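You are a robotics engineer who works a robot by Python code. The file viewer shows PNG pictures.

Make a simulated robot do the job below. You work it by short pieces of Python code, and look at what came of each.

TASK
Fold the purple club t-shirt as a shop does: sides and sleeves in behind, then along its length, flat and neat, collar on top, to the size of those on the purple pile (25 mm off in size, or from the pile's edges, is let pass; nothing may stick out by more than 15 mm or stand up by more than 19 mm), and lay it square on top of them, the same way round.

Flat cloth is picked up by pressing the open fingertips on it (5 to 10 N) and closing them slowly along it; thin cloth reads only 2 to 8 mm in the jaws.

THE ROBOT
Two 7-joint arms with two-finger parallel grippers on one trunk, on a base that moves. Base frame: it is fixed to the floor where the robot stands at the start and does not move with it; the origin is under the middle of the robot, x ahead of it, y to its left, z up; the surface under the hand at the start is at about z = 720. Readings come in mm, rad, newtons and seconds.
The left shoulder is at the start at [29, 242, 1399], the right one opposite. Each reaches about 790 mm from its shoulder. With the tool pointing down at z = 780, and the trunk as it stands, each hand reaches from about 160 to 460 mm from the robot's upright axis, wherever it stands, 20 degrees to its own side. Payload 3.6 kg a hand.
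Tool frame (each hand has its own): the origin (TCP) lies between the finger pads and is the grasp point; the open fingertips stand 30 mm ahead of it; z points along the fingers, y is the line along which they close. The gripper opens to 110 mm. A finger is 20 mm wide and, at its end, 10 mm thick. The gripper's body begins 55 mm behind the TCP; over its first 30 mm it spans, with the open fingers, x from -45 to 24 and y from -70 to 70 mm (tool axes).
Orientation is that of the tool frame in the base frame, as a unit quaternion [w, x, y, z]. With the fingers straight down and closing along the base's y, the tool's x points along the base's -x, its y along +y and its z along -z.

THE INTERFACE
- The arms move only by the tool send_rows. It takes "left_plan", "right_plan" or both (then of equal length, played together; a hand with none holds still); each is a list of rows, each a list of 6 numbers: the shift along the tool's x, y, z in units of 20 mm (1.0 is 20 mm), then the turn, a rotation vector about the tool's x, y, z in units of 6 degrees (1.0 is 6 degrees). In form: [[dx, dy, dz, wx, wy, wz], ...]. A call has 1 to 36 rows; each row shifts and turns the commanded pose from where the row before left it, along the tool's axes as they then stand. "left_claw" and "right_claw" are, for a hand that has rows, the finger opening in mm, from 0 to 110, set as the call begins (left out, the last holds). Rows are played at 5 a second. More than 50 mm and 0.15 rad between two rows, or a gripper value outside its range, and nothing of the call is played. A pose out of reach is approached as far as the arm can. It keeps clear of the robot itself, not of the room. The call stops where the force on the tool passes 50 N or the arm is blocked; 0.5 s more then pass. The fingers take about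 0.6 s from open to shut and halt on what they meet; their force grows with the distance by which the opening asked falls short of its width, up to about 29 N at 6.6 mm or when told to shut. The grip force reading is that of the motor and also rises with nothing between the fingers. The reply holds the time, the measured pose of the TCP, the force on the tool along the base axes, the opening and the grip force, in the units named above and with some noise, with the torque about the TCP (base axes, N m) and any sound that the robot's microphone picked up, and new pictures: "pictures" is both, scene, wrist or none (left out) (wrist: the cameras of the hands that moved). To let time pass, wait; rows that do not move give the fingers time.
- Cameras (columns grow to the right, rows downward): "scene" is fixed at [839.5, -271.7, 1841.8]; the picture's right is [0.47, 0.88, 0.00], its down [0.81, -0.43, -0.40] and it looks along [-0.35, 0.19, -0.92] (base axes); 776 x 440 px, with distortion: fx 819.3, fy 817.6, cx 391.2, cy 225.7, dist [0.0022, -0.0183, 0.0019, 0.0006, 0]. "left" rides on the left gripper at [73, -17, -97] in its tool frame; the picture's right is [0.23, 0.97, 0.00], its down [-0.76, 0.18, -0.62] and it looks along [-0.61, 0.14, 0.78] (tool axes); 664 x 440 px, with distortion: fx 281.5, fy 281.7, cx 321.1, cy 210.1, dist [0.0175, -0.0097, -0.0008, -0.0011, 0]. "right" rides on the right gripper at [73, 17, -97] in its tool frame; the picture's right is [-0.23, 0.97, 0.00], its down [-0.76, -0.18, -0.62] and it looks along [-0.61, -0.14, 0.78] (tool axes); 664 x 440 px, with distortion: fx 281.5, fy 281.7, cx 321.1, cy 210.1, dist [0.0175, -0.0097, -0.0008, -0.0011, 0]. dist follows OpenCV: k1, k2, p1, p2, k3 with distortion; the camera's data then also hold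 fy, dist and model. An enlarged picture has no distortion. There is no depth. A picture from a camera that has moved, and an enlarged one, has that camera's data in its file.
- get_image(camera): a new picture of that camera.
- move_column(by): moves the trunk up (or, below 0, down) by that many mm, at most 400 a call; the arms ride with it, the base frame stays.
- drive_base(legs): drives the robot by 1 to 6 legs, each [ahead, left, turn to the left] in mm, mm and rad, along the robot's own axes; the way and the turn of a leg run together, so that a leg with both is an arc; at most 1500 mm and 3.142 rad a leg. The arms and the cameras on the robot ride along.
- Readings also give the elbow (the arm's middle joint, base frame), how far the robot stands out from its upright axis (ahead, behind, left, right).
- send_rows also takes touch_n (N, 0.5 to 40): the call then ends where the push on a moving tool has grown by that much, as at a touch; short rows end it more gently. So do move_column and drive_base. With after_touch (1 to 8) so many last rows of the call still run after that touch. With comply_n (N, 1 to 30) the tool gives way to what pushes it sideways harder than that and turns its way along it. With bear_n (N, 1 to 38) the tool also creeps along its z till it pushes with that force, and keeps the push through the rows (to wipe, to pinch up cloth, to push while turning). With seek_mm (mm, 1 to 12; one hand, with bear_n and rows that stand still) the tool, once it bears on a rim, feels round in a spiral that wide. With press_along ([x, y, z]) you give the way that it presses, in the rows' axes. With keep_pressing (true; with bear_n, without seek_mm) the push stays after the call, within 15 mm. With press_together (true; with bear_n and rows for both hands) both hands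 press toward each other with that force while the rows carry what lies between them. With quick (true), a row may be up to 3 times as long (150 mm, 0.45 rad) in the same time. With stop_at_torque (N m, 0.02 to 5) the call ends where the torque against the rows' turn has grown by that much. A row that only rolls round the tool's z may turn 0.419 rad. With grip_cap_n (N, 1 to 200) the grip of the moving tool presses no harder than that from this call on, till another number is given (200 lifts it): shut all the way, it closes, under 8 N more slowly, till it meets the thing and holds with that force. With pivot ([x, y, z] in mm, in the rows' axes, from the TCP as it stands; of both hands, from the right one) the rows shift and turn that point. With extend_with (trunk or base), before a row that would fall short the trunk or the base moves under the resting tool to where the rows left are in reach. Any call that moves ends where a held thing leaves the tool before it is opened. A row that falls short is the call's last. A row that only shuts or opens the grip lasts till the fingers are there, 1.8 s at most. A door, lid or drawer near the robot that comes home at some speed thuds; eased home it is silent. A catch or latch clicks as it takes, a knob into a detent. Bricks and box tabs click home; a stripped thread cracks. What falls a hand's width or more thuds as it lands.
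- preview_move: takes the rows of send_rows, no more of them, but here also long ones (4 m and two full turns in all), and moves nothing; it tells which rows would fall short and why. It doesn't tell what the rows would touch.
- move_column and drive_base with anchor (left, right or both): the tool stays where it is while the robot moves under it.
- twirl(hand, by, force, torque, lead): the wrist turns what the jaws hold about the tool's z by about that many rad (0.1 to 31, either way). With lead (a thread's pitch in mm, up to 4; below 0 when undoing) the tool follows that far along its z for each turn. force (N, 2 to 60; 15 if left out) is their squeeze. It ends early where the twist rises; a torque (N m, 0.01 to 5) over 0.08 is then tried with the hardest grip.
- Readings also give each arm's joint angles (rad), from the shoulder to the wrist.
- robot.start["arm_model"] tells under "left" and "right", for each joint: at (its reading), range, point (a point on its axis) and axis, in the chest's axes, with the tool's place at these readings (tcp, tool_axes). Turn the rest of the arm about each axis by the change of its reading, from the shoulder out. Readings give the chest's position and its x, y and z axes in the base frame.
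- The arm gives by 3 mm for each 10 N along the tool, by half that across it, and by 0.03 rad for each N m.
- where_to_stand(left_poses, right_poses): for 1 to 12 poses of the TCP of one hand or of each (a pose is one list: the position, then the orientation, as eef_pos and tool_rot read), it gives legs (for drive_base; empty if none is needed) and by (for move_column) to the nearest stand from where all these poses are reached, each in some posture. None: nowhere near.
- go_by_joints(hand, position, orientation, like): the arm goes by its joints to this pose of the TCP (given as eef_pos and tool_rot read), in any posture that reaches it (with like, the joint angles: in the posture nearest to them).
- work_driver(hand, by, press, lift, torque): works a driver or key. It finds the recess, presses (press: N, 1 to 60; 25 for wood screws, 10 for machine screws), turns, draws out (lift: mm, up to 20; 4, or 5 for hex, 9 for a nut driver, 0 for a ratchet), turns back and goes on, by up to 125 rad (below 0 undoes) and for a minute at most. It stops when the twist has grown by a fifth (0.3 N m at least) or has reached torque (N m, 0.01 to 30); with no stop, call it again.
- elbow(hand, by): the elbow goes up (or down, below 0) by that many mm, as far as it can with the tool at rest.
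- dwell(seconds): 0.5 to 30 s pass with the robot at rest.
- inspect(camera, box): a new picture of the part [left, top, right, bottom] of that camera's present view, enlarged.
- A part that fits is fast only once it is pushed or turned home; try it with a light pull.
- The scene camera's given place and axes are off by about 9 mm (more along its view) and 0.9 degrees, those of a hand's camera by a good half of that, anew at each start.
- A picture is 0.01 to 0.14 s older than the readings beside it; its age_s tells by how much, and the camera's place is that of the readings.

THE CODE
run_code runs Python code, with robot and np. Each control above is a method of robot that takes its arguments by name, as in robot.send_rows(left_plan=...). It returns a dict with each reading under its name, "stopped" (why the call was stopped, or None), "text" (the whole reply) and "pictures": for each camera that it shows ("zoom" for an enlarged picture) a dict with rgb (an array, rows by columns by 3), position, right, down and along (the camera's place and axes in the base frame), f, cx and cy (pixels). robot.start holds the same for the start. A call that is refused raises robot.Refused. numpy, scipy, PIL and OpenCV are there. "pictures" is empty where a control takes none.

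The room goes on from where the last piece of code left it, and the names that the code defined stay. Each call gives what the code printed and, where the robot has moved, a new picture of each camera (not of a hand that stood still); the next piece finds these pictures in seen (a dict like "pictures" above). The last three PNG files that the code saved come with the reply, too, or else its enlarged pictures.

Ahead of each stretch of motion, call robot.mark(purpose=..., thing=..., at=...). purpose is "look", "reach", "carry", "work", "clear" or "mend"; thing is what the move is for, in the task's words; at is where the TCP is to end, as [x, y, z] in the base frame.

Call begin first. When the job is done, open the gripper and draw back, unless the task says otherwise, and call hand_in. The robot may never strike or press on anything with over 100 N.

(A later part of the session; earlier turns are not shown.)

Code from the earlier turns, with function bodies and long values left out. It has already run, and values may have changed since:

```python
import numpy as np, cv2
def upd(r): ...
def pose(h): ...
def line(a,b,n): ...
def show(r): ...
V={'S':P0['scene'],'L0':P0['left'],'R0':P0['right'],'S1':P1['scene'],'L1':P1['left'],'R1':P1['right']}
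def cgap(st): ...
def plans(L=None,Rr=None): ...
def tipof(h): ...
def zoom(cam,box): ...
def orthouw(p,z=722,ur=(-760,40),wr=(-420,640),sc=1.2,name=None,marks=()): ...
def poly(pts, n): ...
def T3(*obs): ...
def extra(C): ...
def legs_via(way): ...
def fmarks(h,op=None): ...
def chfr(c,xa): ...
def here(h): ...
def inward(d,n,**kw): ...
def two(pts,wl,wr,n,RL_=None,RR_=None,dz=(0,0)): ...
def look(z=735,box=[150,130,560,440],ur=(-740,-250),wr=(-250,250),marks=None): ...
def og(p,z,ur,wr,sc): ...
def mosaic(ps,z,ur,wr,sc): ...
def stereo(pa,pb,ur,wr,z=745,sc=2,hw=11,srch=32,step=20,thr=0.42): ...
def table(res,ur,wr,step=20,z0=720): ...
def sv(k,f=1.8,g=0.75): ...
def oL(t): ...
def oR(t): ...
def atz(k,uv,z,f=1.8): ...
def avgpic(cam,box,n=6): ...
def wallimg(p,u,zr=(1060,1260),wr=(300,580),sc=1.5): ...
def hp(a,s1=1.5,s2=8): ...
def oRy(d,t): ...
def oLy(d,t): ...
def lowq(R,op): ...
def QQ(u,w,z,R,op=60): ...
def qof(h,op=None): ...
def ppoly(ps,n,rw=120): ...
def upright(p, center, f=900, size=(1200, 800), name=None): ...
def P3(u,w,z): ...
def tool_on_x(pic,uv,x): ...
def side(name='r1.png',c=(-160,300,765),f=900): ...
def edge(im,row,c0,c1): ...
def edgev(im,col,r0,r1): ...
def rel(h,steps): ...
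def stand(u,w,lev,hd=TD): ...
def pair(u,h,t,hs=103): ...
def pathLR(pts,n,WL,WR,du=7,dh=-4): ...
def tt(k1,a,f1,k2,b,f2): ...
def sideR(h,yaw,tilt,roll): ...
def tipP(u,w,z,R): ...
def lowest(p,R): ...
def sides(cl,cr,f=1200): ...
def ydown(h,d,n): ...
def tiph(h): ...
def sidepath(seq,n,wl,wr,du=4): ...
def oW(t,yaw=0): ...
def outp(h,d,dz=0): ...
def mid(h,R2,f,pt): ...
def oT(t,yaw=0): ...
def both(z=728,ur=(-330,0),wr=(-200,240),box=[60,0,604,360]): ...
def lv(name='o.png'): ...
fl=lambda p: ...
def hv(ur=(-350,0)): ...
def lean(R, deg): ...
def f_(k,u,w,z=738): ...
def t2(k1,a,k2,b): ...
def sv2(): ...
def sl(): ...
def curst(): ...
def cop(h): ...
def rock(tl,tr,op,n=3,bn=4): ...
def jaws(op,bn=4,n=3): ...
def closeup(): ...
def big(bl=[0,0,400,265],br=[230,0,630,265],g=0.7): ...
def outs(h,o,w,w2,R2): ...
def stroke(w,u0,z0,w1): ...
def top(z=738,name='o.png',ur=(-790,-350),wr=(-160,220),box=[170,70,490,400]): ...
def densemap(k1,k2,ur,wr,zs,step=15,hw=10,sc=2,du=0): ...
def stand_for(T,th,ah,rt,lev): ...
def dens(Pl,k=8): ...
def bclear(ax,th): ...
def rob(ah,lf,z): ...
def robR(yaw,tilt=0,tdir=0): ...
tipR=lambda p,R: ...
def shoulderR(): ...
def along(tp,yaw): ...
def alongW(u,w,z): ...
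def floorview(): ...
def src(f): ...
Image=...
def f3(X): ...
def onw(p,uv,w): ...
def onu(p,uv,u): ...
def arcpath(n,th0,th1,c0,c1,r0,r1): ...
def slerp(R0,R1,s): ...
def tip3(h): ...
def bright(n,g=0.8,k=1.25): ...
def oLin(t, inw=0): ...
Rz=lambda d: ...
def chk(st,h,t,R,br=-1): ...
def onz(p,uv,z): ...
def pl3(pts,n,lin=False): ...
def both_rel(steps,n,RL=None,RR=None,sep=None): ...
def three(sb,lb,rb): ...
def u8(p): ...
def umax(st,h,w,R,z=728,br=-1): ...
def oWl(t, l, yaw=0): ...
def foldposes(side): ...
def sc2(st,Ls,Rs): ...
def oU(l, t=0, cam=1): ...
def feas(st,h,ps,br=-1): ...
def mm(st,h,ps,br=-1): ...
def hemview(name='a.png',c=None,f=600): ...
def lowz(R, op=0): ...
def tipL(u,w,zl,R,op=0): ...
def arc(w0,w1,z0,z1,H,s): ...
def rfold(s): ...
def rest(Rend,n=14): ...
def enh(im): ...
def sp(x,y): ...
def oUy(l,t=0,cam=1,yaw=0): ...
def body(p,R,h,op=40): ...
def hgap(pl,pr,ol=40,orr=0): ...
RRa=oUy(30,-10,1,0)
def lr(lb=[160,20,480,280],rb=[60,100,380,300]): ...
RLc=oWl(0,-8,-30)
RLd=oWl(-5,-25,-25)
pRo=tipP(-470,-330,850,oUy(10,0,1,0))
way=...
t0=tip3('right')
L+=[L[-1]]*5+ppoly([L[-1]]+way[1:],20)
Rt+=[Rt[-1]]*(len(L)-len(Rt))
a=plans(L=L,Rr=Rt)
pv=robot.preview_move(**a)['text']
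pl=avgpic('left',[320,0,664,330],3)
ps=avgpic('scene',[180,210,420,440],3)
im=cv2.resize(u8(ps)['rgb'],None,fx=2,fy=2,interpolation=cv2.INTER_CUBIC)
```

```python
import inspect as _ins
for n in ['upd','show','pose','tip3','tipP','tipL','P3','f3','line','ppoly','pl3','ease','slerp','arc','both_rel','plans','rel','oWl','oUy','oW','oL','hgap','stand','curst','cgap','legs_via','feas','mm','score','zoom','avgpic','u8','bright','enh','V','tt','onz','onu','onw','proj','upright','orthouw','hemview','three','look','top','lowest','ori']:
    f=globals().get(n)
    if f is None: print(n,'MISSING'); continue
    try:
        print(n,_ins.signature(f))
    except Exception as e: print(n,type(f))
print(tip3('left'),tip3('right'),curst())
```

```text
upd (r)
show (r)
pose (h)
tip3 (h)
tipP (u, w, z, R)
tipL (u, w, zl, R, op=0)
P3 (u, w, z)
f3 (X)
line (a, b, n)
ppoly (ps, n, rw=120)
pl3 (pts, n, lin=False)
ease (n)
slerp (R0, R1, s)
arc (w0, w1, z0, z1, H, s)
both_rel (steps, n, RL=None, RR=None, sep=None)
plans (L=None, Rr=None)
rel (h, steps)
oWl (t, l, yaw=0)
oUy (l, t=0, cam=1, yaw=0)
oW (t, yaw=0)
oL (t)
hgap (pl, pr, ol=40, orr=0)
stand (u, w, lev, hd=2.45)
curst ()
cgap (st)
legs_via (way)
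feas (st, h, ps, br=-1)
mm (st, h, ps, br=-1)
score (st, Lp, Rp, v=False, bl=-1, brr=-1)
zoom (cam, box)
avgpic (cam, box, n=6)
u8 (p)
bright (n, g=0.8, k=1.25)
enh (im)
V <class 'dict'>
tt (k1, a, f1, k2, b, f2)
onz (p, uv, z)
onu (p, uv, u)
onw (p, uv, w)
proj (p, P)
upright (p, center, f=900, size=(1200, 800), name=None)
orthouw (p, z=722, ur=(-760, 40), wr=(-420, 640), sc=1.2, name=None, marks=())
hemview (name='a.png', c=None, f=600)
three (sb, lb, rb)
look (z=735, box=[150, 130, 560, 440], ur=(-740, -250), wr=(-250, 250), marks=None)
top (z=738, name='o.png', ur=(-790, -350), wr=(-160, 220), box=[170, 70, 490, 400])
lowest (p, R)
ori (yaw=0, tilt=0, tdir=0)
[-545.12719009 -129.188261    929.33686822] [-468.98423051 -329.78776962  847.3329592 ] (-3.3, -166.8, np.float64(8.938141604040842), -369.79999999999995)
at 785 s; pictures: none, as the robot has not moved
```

```python
from PIL import Image
p=avgpic('scene',[100,40,620,440],3)
print(p.keys())
Image.fromarray(u8(p)['rgb']).save('a.png') if isinstance(u8(p),dict) else None
orthouw(u8(p),724,(-760,40),(-420,420),1.2,'b.png')
r=robot.get_image(camera='right'); Image.fromarray(r['pictures']['right']['rgb']).resize((1328,880)).save('c.png')
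```

```text
dict_keys(['position', 'right', 'down', 'along', 'f', 'cx', 'cy', 'age_s', 'rgb'])
at 785 s; pictures: a.png, b.png, c.png
```

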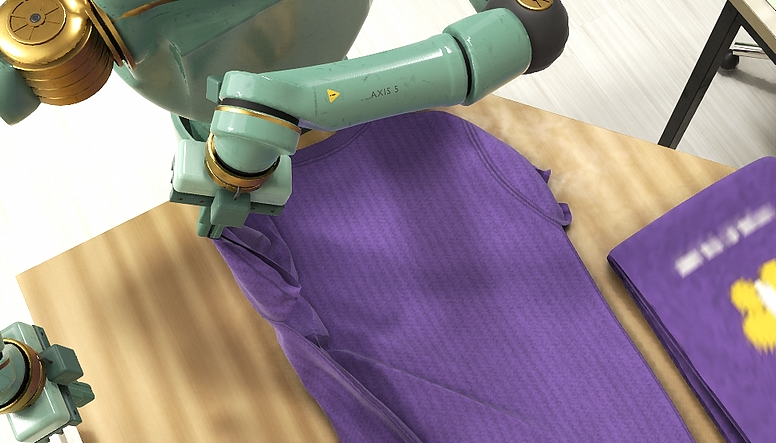

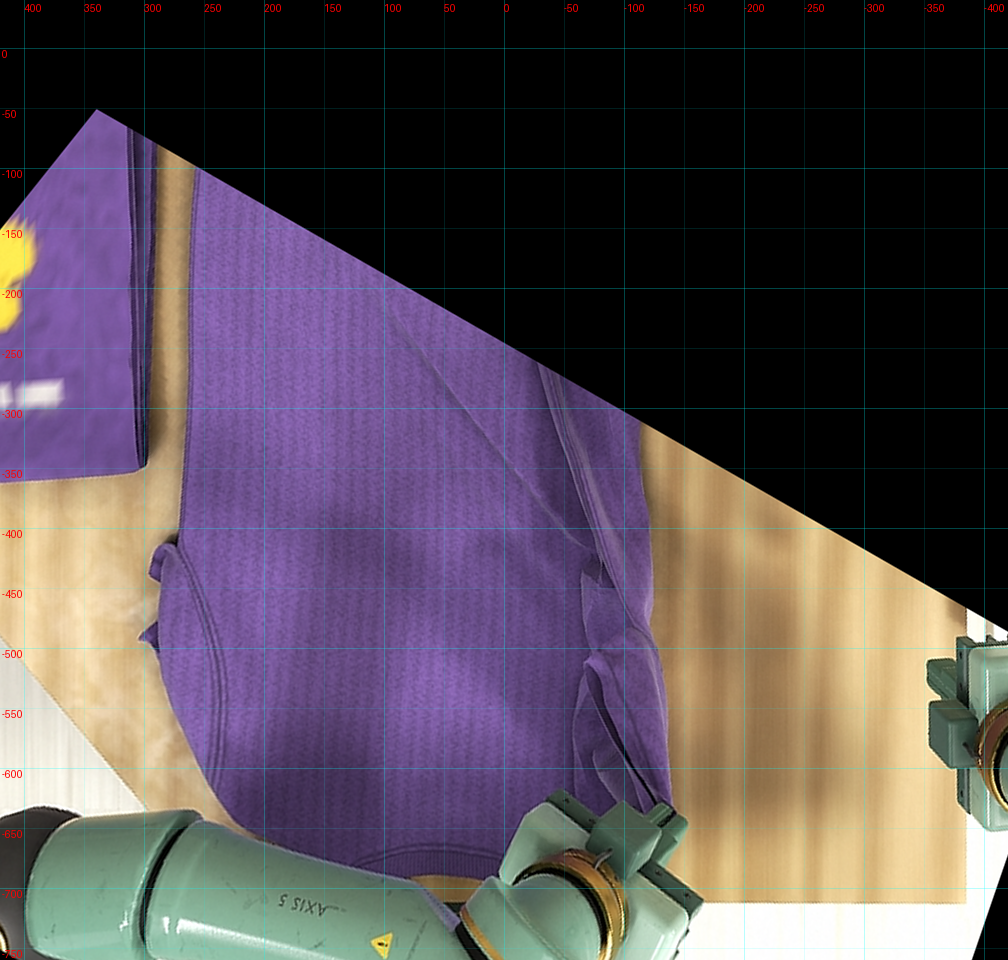

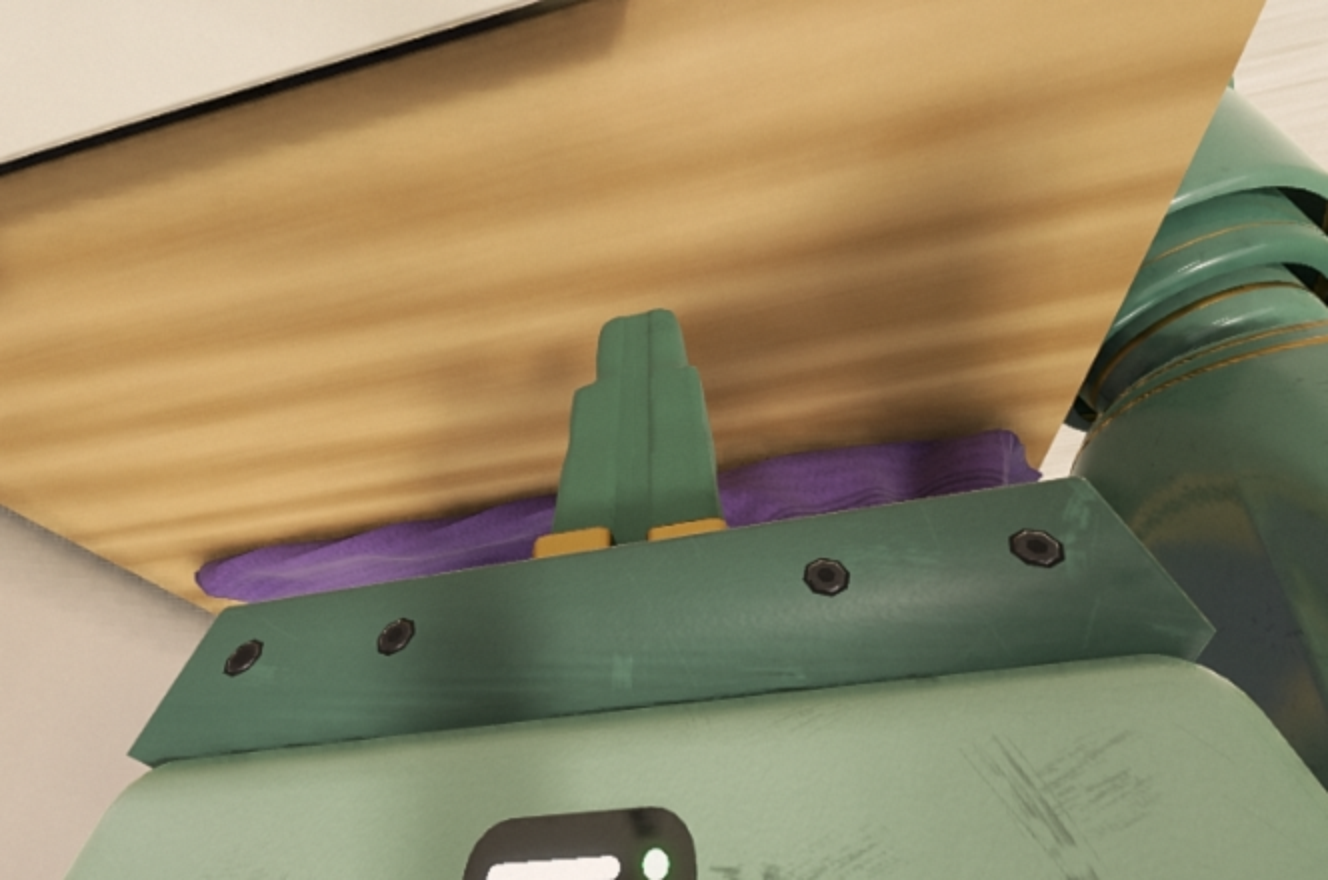

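```python
p=avgpic('scene',[200,140,400,400],5)
im=enh(u8(p)['rgb']) 
Image.fromarray(u8(p)['rgb']).resize((int(u8(p)['rgb'].shape[1]*1.6),int(u8(p)['rgb'].shape[0]*1.6))).save('a.png'); bright('a.png')
r=robot.get_image(camera='left'); Image.fromarray(r['pictures']['left']['rgb']).resize((1328,880)).save('b.png'); bright('b.png')
r=robot.get_image(camera='scene'); Image.fromarray(r['pictures']['scene']['rgb']).resize((1552,880)).save('c.png')
```

```text
at 785 s; pictures: a.png, b.png, c.png
```

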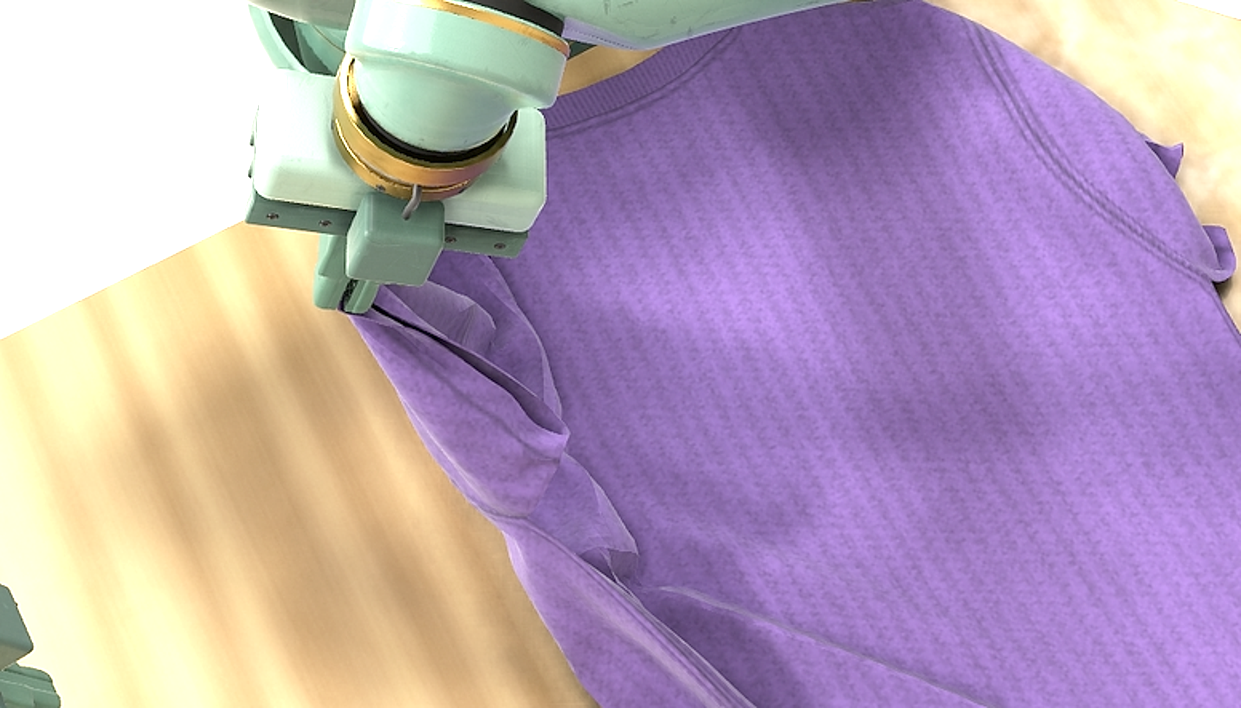

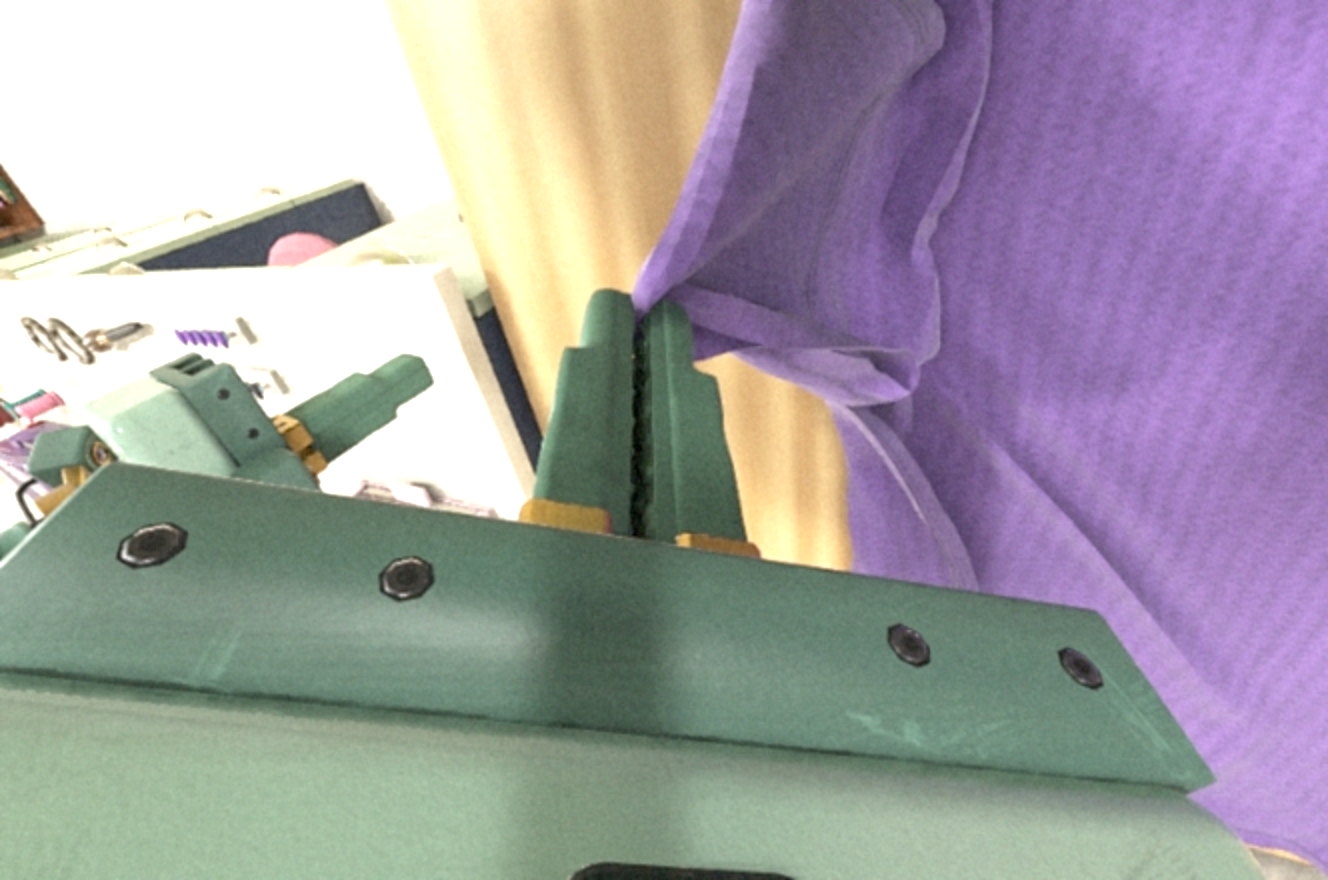

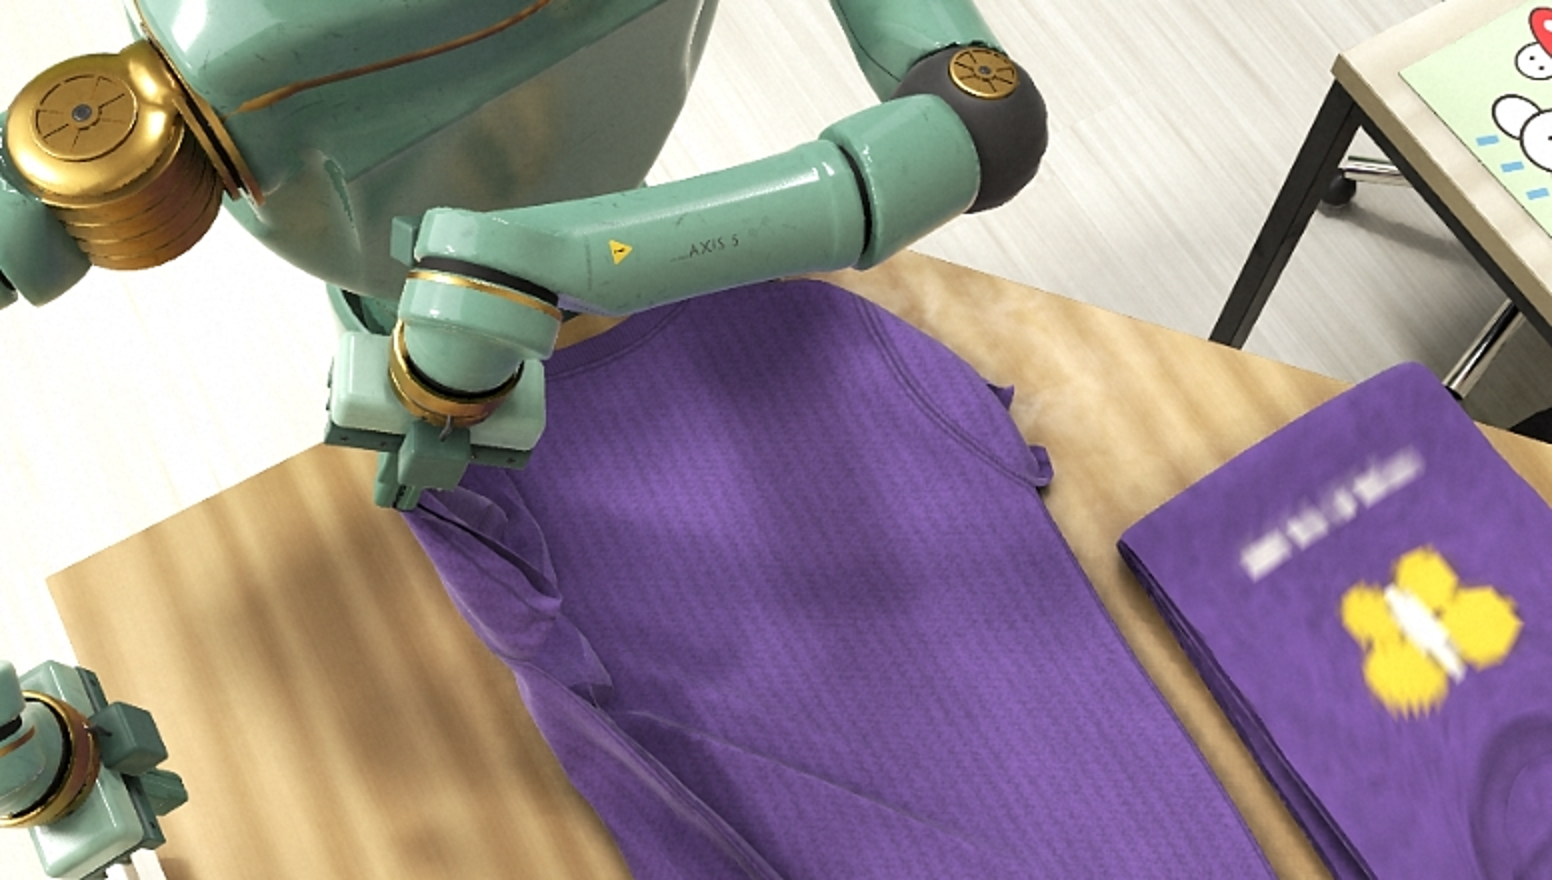

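```python
p0=pose('left')
for tgt,R in [((-545,-170,965),RLd),((-545,-200,950),RLd),((-535,-200,950),oWl(-5,-35,-25)),((-545,-140,978),RLd)]:
    ps=line(p0,tipP(*tgt,R),6)
    pl=plans(L=ps)
    print(tgt,robot.preview_move(**pl)['text'][:300], hgap(ps[-1],pose('right')))
```

```text
(-545, -170, 965) every row is in reach 104.46740123036663
(-545, -200, 950) every row is in reach 72.71205934158864
(-535, -200, 950) every row is in reach 75.61113988672899
(-545, -140, 978) every row is in reach 136.07946262069504
at 785 s; pictures: scene
```

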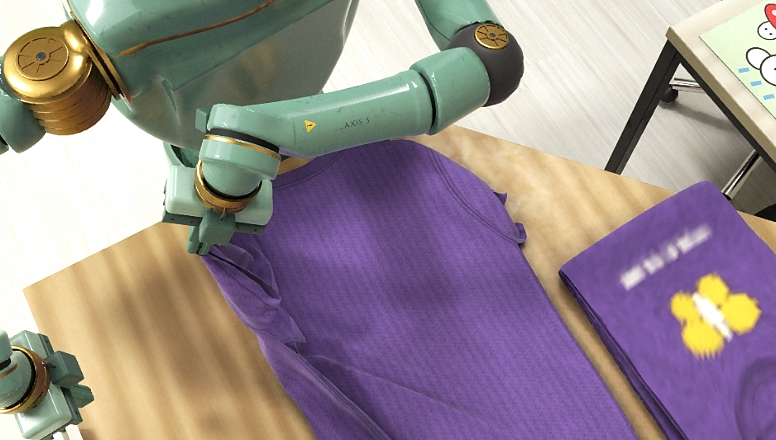

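```python
tg=tipP(-545,-170,962,RLd)
robot.mark(purpose='mend',thing="right sleeve of the purple t-shirt",at=[float(x) for x in tg[0]])
r=robot.send_rows(**plans(L=line(pose('left'),tg,6))); upd(r); show(r)
p=avgpic('scene',[180,120,420,420],4)
a=u8(p)['rgb']; Image.fromarray(a).resize((int(a.shape[1]*1.6),int(a.shape[0]*1.6))).save('a.png'); bright('a.png')
```

```text
t 786.6 stopped: None
left [ 398.  -351.7  989.4] z [-0.07 -0.42 -0.9 ] y [ 0.39  0.82 -0.42] F [0.0, 0.6, -0.7] open 2.2 grip 29.1 elbow [391.0, 8.1, 1087.0] q [2.094, -0.333, -1.288, 1.375, 2.269, -1.648, 1.682]
right [ 479.6 -525.6  876.8] z [-0.01  0.17 -0.99] y [-1.   -0.04  0.  ] F [0.2, 0.4, -0.3] open 0.0 grip 23.4 elbow [227.9, -692.0, 1028.1] q [1.845, 1.625, -1.379, 2.059, 2.426, -1.962, -0.367]
base [-3.3, -166.8, 0.156] chest [114.2, -148.6, 1029.4] [0.9359, 0.1425, -0.3222] travel [-144.0, 619.0] out [480.0, 300.0, 310.0, 620.0]
["left joints allow a turn about the tool's z of: [4.712, -1.745]"]
at 787 s; pictures: scene, left, a.png
```

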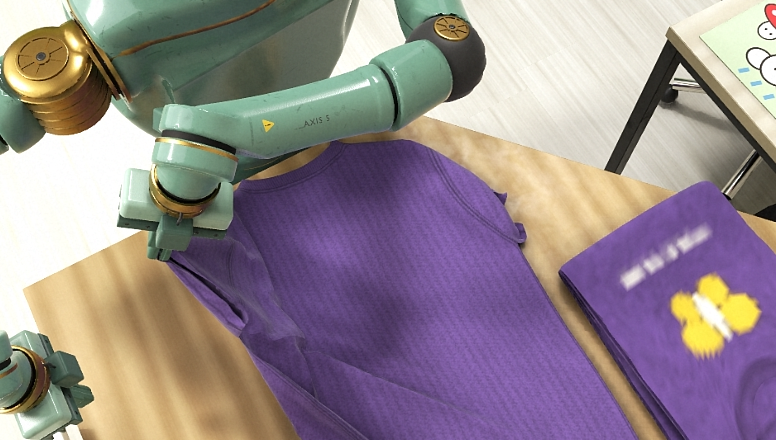

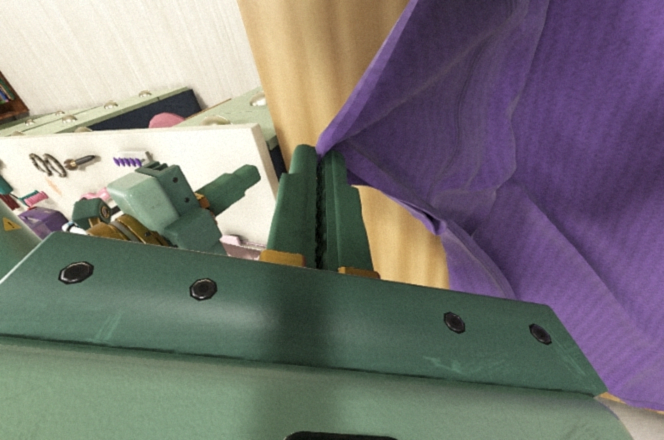

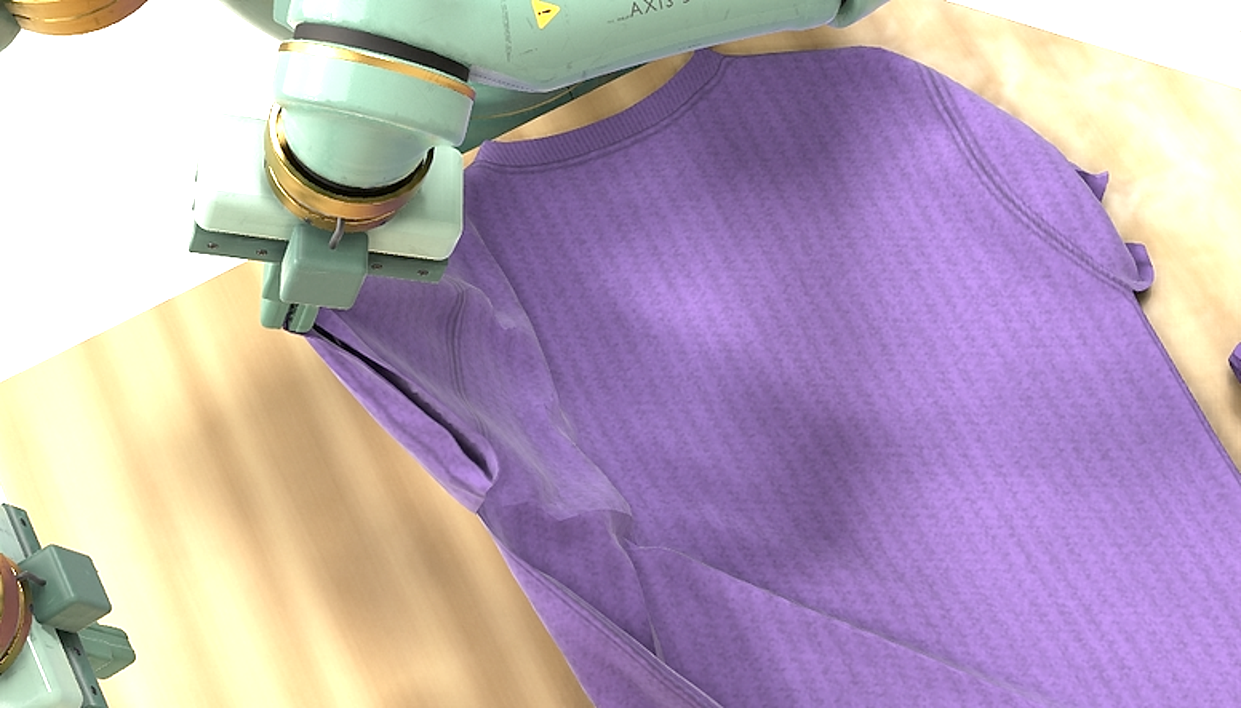

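```python
p=avgpic('scene',[140,100,560,440],5)
orthouw(u8(p),724,(-760,-150),(-250,330),1.8,'b.png'); bright('b.png')
r=robot.get_image(camera='left'); pl_=r['pictures']['left']
Image.fromarray(pl_['rgb']).resize((1328,880)).save('c.png'); bright('c.png')
```

```text
at 787 s; pictures: b.png, c.png
```

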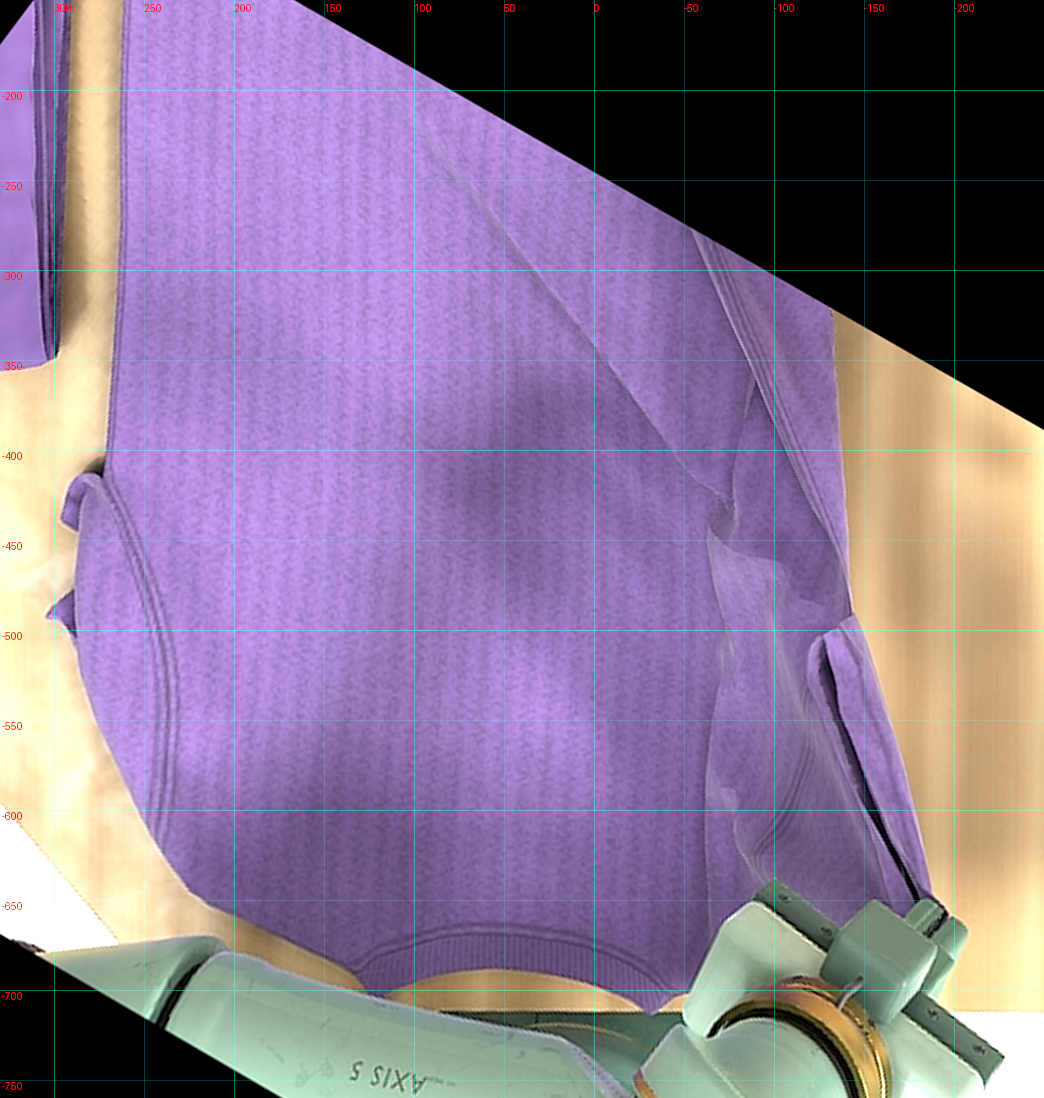

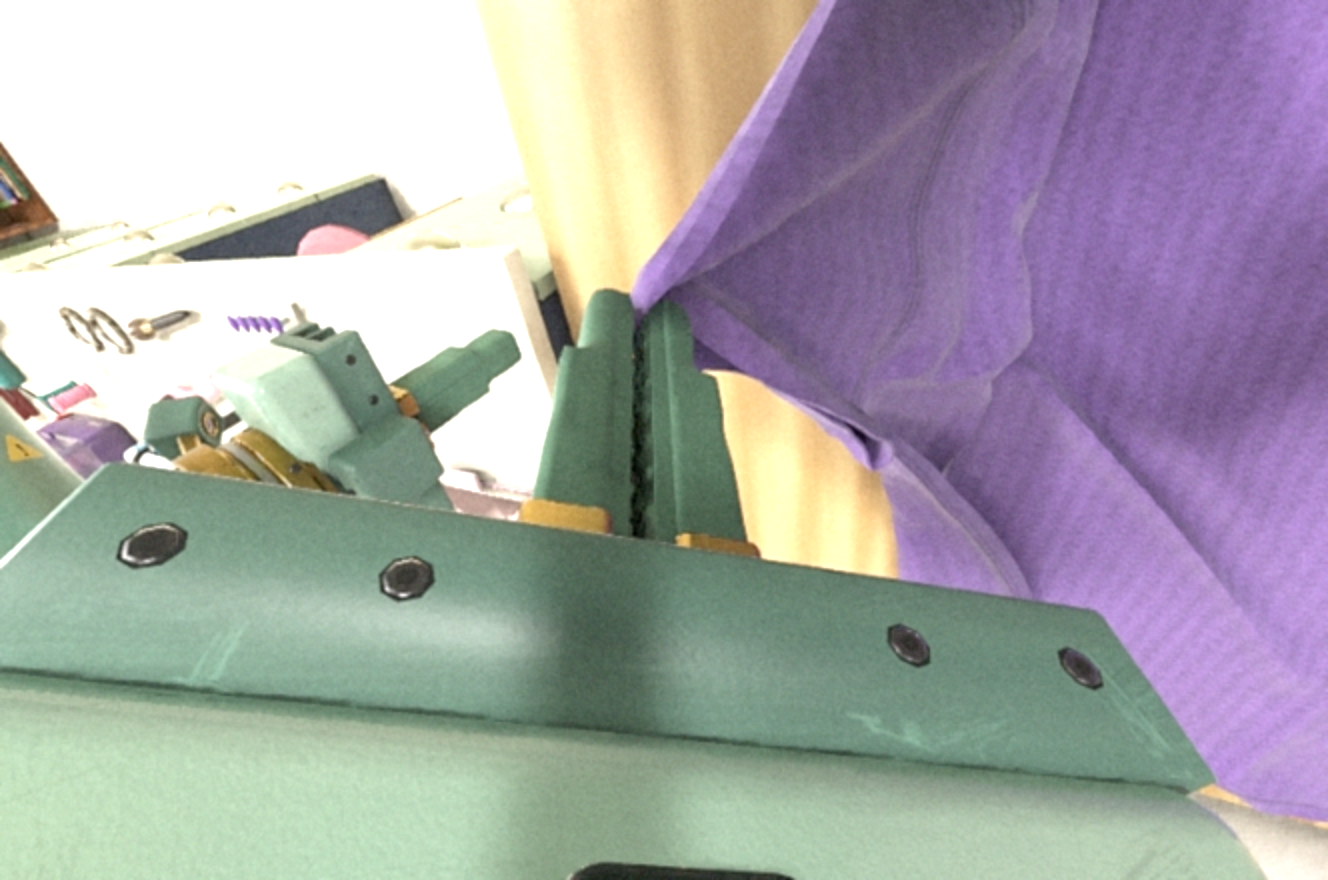

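```python
for tgt,R in [((-545,-225,965),RLd),((-545,-225,965),oWl(-5,-33,-25)),((-535,-240,955),oWl(-5,-35,-25))]:
    ps=line(pose('left'),tipP(*tgt,R),6)
    print(tgt,robot.preview_move(**plans(L=ps))['text'][:300], hgap(ps[-1],pose('right')))
tg=tipP(-545,-222,965,oWl(-5,-33,-25))
ps=line(pose('left'),tg,6)
t=robot.preview_move(**plans(L=ps))['text']
if 'every row' in t and hgap(ps[-1],pose('right'))>45:
    robot.mark(purpose='mend',thing="right sleeve of the purple t-shirt",at=[float(x) for x in tg[0]])
    r=robot.send_rows(**plans(L=ps)); upd(r); show(r)
    p=avgpic('scene',[100,100,560,440],5)
    orthouw(u8(p),724,(-760,-150),(-280,330),1.8,'b.png'); bright('b.png')
```

```text
(-545, -225, 965) left hand would fall short: row 4, 5, 6 (row 4: joint 2 at its end (1 is at the shoulder); short by 6.0 mm and 0.0 rad; no clear posture reaches the last pose from here; it does with the base -71.0 mm ahead and -71.0 to the left; it does with the tool turned by [-0.244, 0.105, -0.035] rad about the  51.16176271879483
(-545, -225, 965) every row is in reach 54.08354651651778
(-535, -240, 955) left hand would fall short: row 6 (row 6: joint 2 at its end (1 is at the shoulder); short by 7.0 mm and 0.017 rad; no clear posture reaches the last pose from here; it does with the base -71.0 mm ahead and -71.0 to the left; it does with the tool turned by [-0.244, 0.087, -0.052] rad about the base 37.30838856337552
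t 788.8 stopped: None
left [ 402.  -399.4  989.5] z [-0.06 -0.54 -0.84] y [ 0.39  0.76 -0.52] F [-0.2, 0.7, -1.1] open 2.2 grip 29.4 elbow [383.0, -15.1, 1086.1] q [2.1, -0.412, -1.325, 1.272, 2.173, -1.429, 1.557]
right [ 479.8 -525.5  876.5] z [-0.01  0.17 -0.99] y [-1.   -0.04  0.  ] F [0.2, 0.3, -0.1] open 0.0 grip 22.9 elbow [228.0, -691.9, 1028.9] q [1.843, 1.623, -1.381, 2.059, 2.424, -1.96, -0.368]
base [-3.3, -166.8, 0.154] chest [114.2, -148.5, 1029.8] [0.936, 0.1425, -0.3218] travel [-144.0, 619.0] out [480.0, 300.0, 310.0, 620.0]
["left joints allow a turn about the tool's z of: [4.538, -1.92]"]
at 790 s; pictures: scene, left, b.png
```

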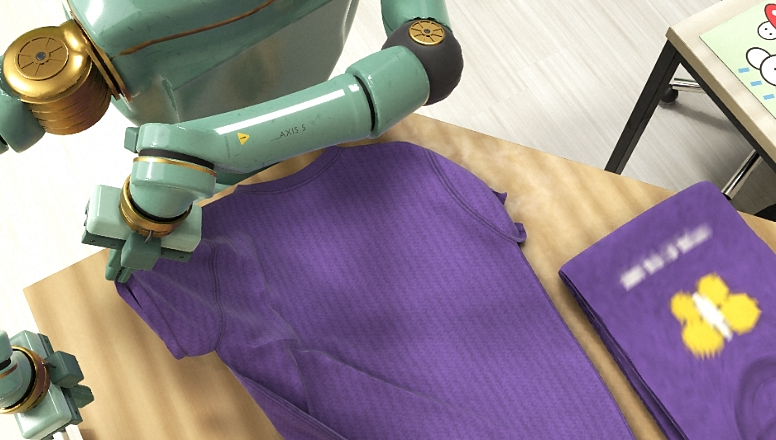

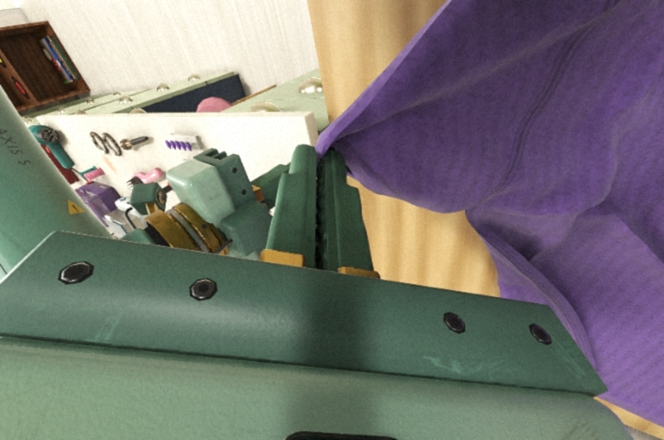

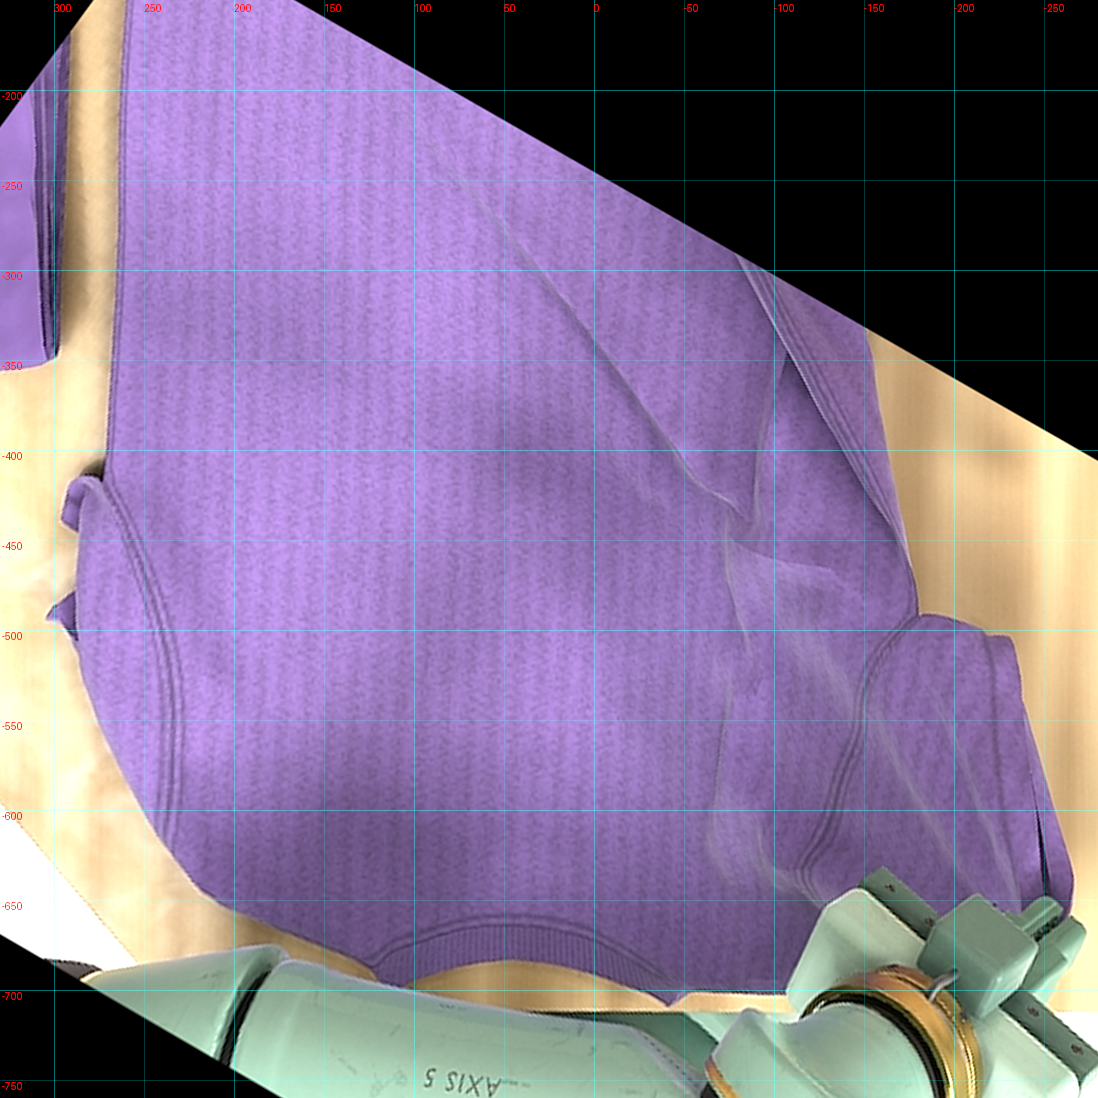

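```python
way=[pose('left'),tipP(-545,-170,955,oWl(-5,-33,-25)),tipP(-545,-115,952,oWl(-5,-30,-22)),tipP(-545,-60,912,oWl(-5,-30,-17)),tipP(-545,0,853,oWl(-5,-30,-12)),tipP(-545,55,800,oWl(-5,-32,-6)),tipP(-545,100,760,oWl(-5,-35,0))]
ps=ppoly(way,24)
pl=plans(L=ps); print(np.abs(np.array(pl['left_plan'])).max(0))
print(robot.preview_move(**pl)['text'][:400])
print([np.round(f3(p+R[:,2]*30)).tolist() for p,R in ps])
```

```text
[0.35338202 0.97070671 0.43843719 0.15392851 0.06693002 0.24713629]
every row is in reach
[[-544.0, -213.0, 963.0], [-544.0, -202.0, 961.0], [-544.0, -189.0, 958.0], [-545.0, -175.0, 956.0], [-545.0, -159.0, 954.0], [-545.0, -141.0, 953.0], [-545.0, -123.0, 952.0], [-545.0, -106.0, 945.0], [-545.0, -90.0, 934.0], [-545.0, -74.0, 922.0], [-545.0, -57.0, 909.0], [-545.0, -43.0, 895.0], [-545.0, -28.0, 880.0], [-545.0, -13.0, 866.0], [-545.0, 1.0, 852.0], [-545.0, 15.0, 838.0], [-545.0, 29.0, 825.0], [-545.0, 41.0, 813.0], [-545.0, 54.0, 801.0], [-545.0, 65.0, 791.0], [-545.0, 76.0, 782.0], [-545.0, 85.0, 773.0], [-545.0, 93.0, 766.0], [-545.0, 100.0, 760.0]]
at 790 s; pictures: scene
```

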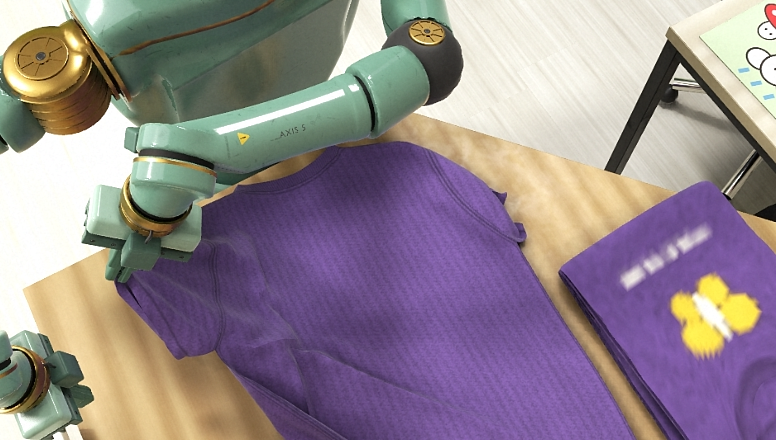

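```python
way=[pose('left'),tipP(-545,-205,935,oWl(-5,-35,-25)),tipP(-545,-165,932,oWl(-5,-33,-25)),tipP(-545,-110,934,oWl(-5,-30,-22)),tipP(-545,-58,906,oWl(-5,-30,-17)),tipP(-545,0,853,oWl(-5,-30,-12)),tipP(-545,55,800,oWl(-5,-32,-6)),tipP(-545,100,760,oWl(-5,-35,0))]
ps=ppoly(way,26)
pl=plans(L=ps)
t=robot.preview_move(**pl)['text']; print(t[:400], min(hgap(q,pose('right')) for q in ps))
if 'every row' in t:
    robot.mark(purpose='work',thing="right side and sleeve of the purple t-shirt",at=[float(x) for x in ps[-1][0]])
    r=robot.send_rows(**pl); upd(r); show(r)
    p=avgpic('scene',[140,100,560,440],5)
    orthouw(u8(p),726,(-760,-150),(-250,330),1.8,'b.png'); bright('b.png')
```

```text
every row is in reach 59.80396905260585
t 795.2 stopped: None
left [384.2 -77.7 783.8] z [-0.06 -0.58 -0.81] y [-0.04  0.82 -0.57] F [-0.2, 0.5, -0.2] open 2.2 grip 29.2 elbow [311.9, 308.9, 950.1] q [1.607, 0.705, -1.567, 2.229, 1.808, -1.143, 1.637]
right [ 479.7 -525.5  876.8] z [-0.01  0.17 -0.99] y [-1.   -0.04  0.  ] F [0.3, 0.2, -0.1] open 0.0 grip 22.6 elbow [228.0, -691.9, 1028.9] q [1.845, 1.625, -1.381, 2.059, 2.424, -1.96, -0.368]
base [-3.3, -166.8, 0.154] chest [114.1, -148.3, 1029.7] [0.936, 0.1424, -0.3219] travel [-144.0, 619.0] out [480.0, 300.0, 480.0, 620.0]
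["left joints allow a turn about the tool's z of: [4.712, -1.396]"]
at 796 s; pictures: scene, left, b.png
```

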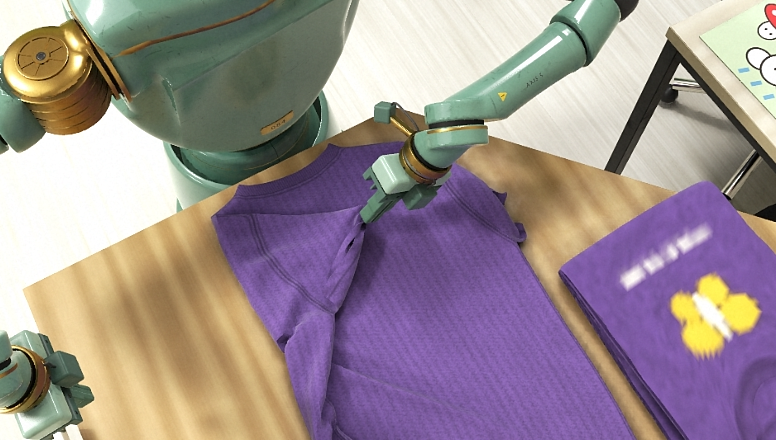

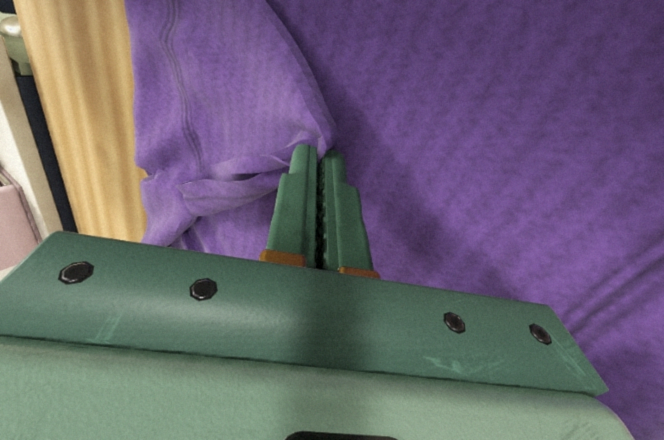

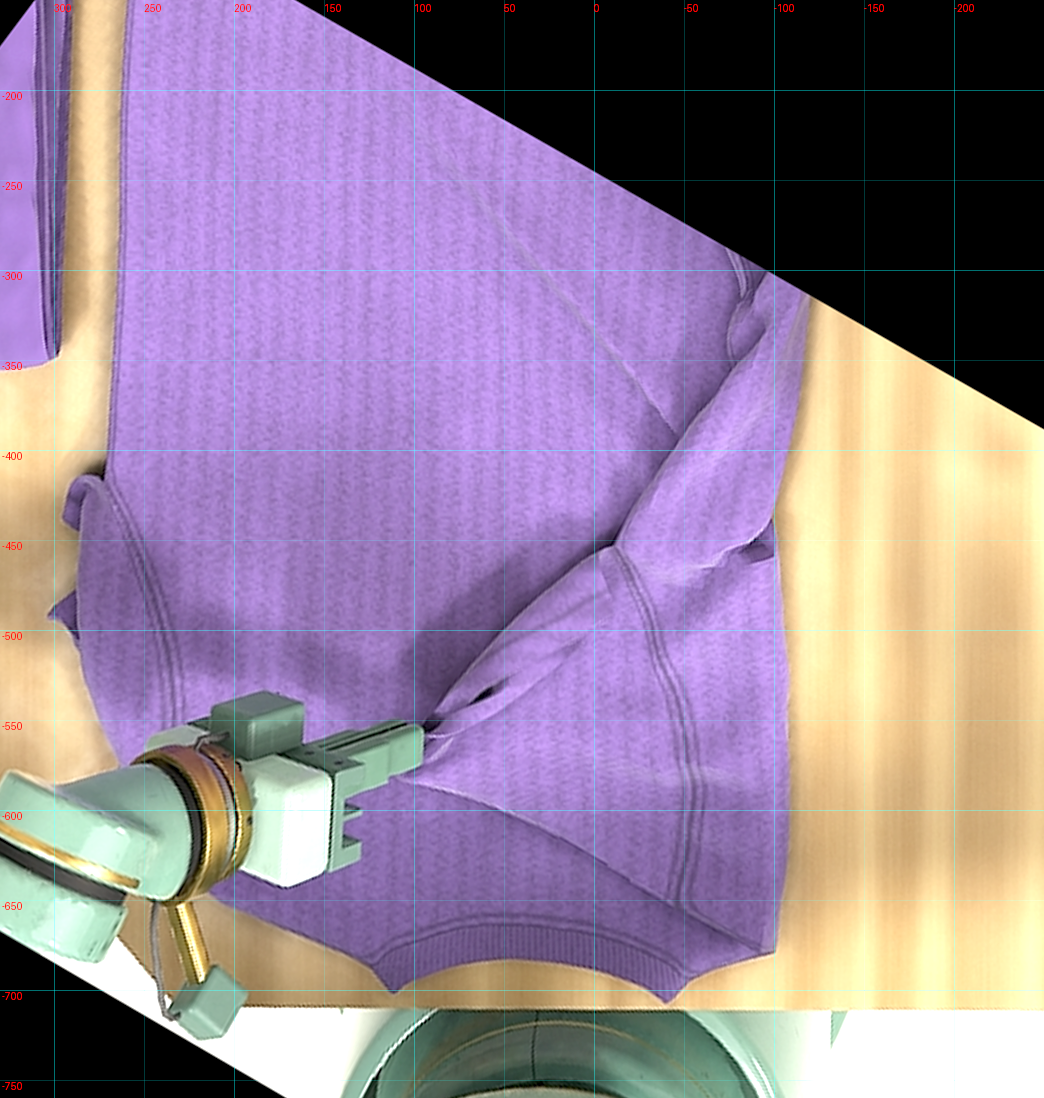

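```python
p=avgpic('scene',[200,180,420,440],6)
a=u8(p)['rgb']; Image.fromarray(a).resize((int(a.shape[1]*1.7),int(a.shape[0]*1.7))).save('a.png'); bright('a.png')
r=robot.get_image(camera='left'); Image.fromarray(r['pictures']['left']['rgb']).resize((1328,880)).save('b.png'); bright('b.png')
r=robot.get_image(camera='right'); Image.fromarray(r['pictures']['right']['rgb']).resize((1328,880)).save('c.png'); bright('c.png')
```

```text
at 796 s; pictures: a.png, b.png, c.png
```

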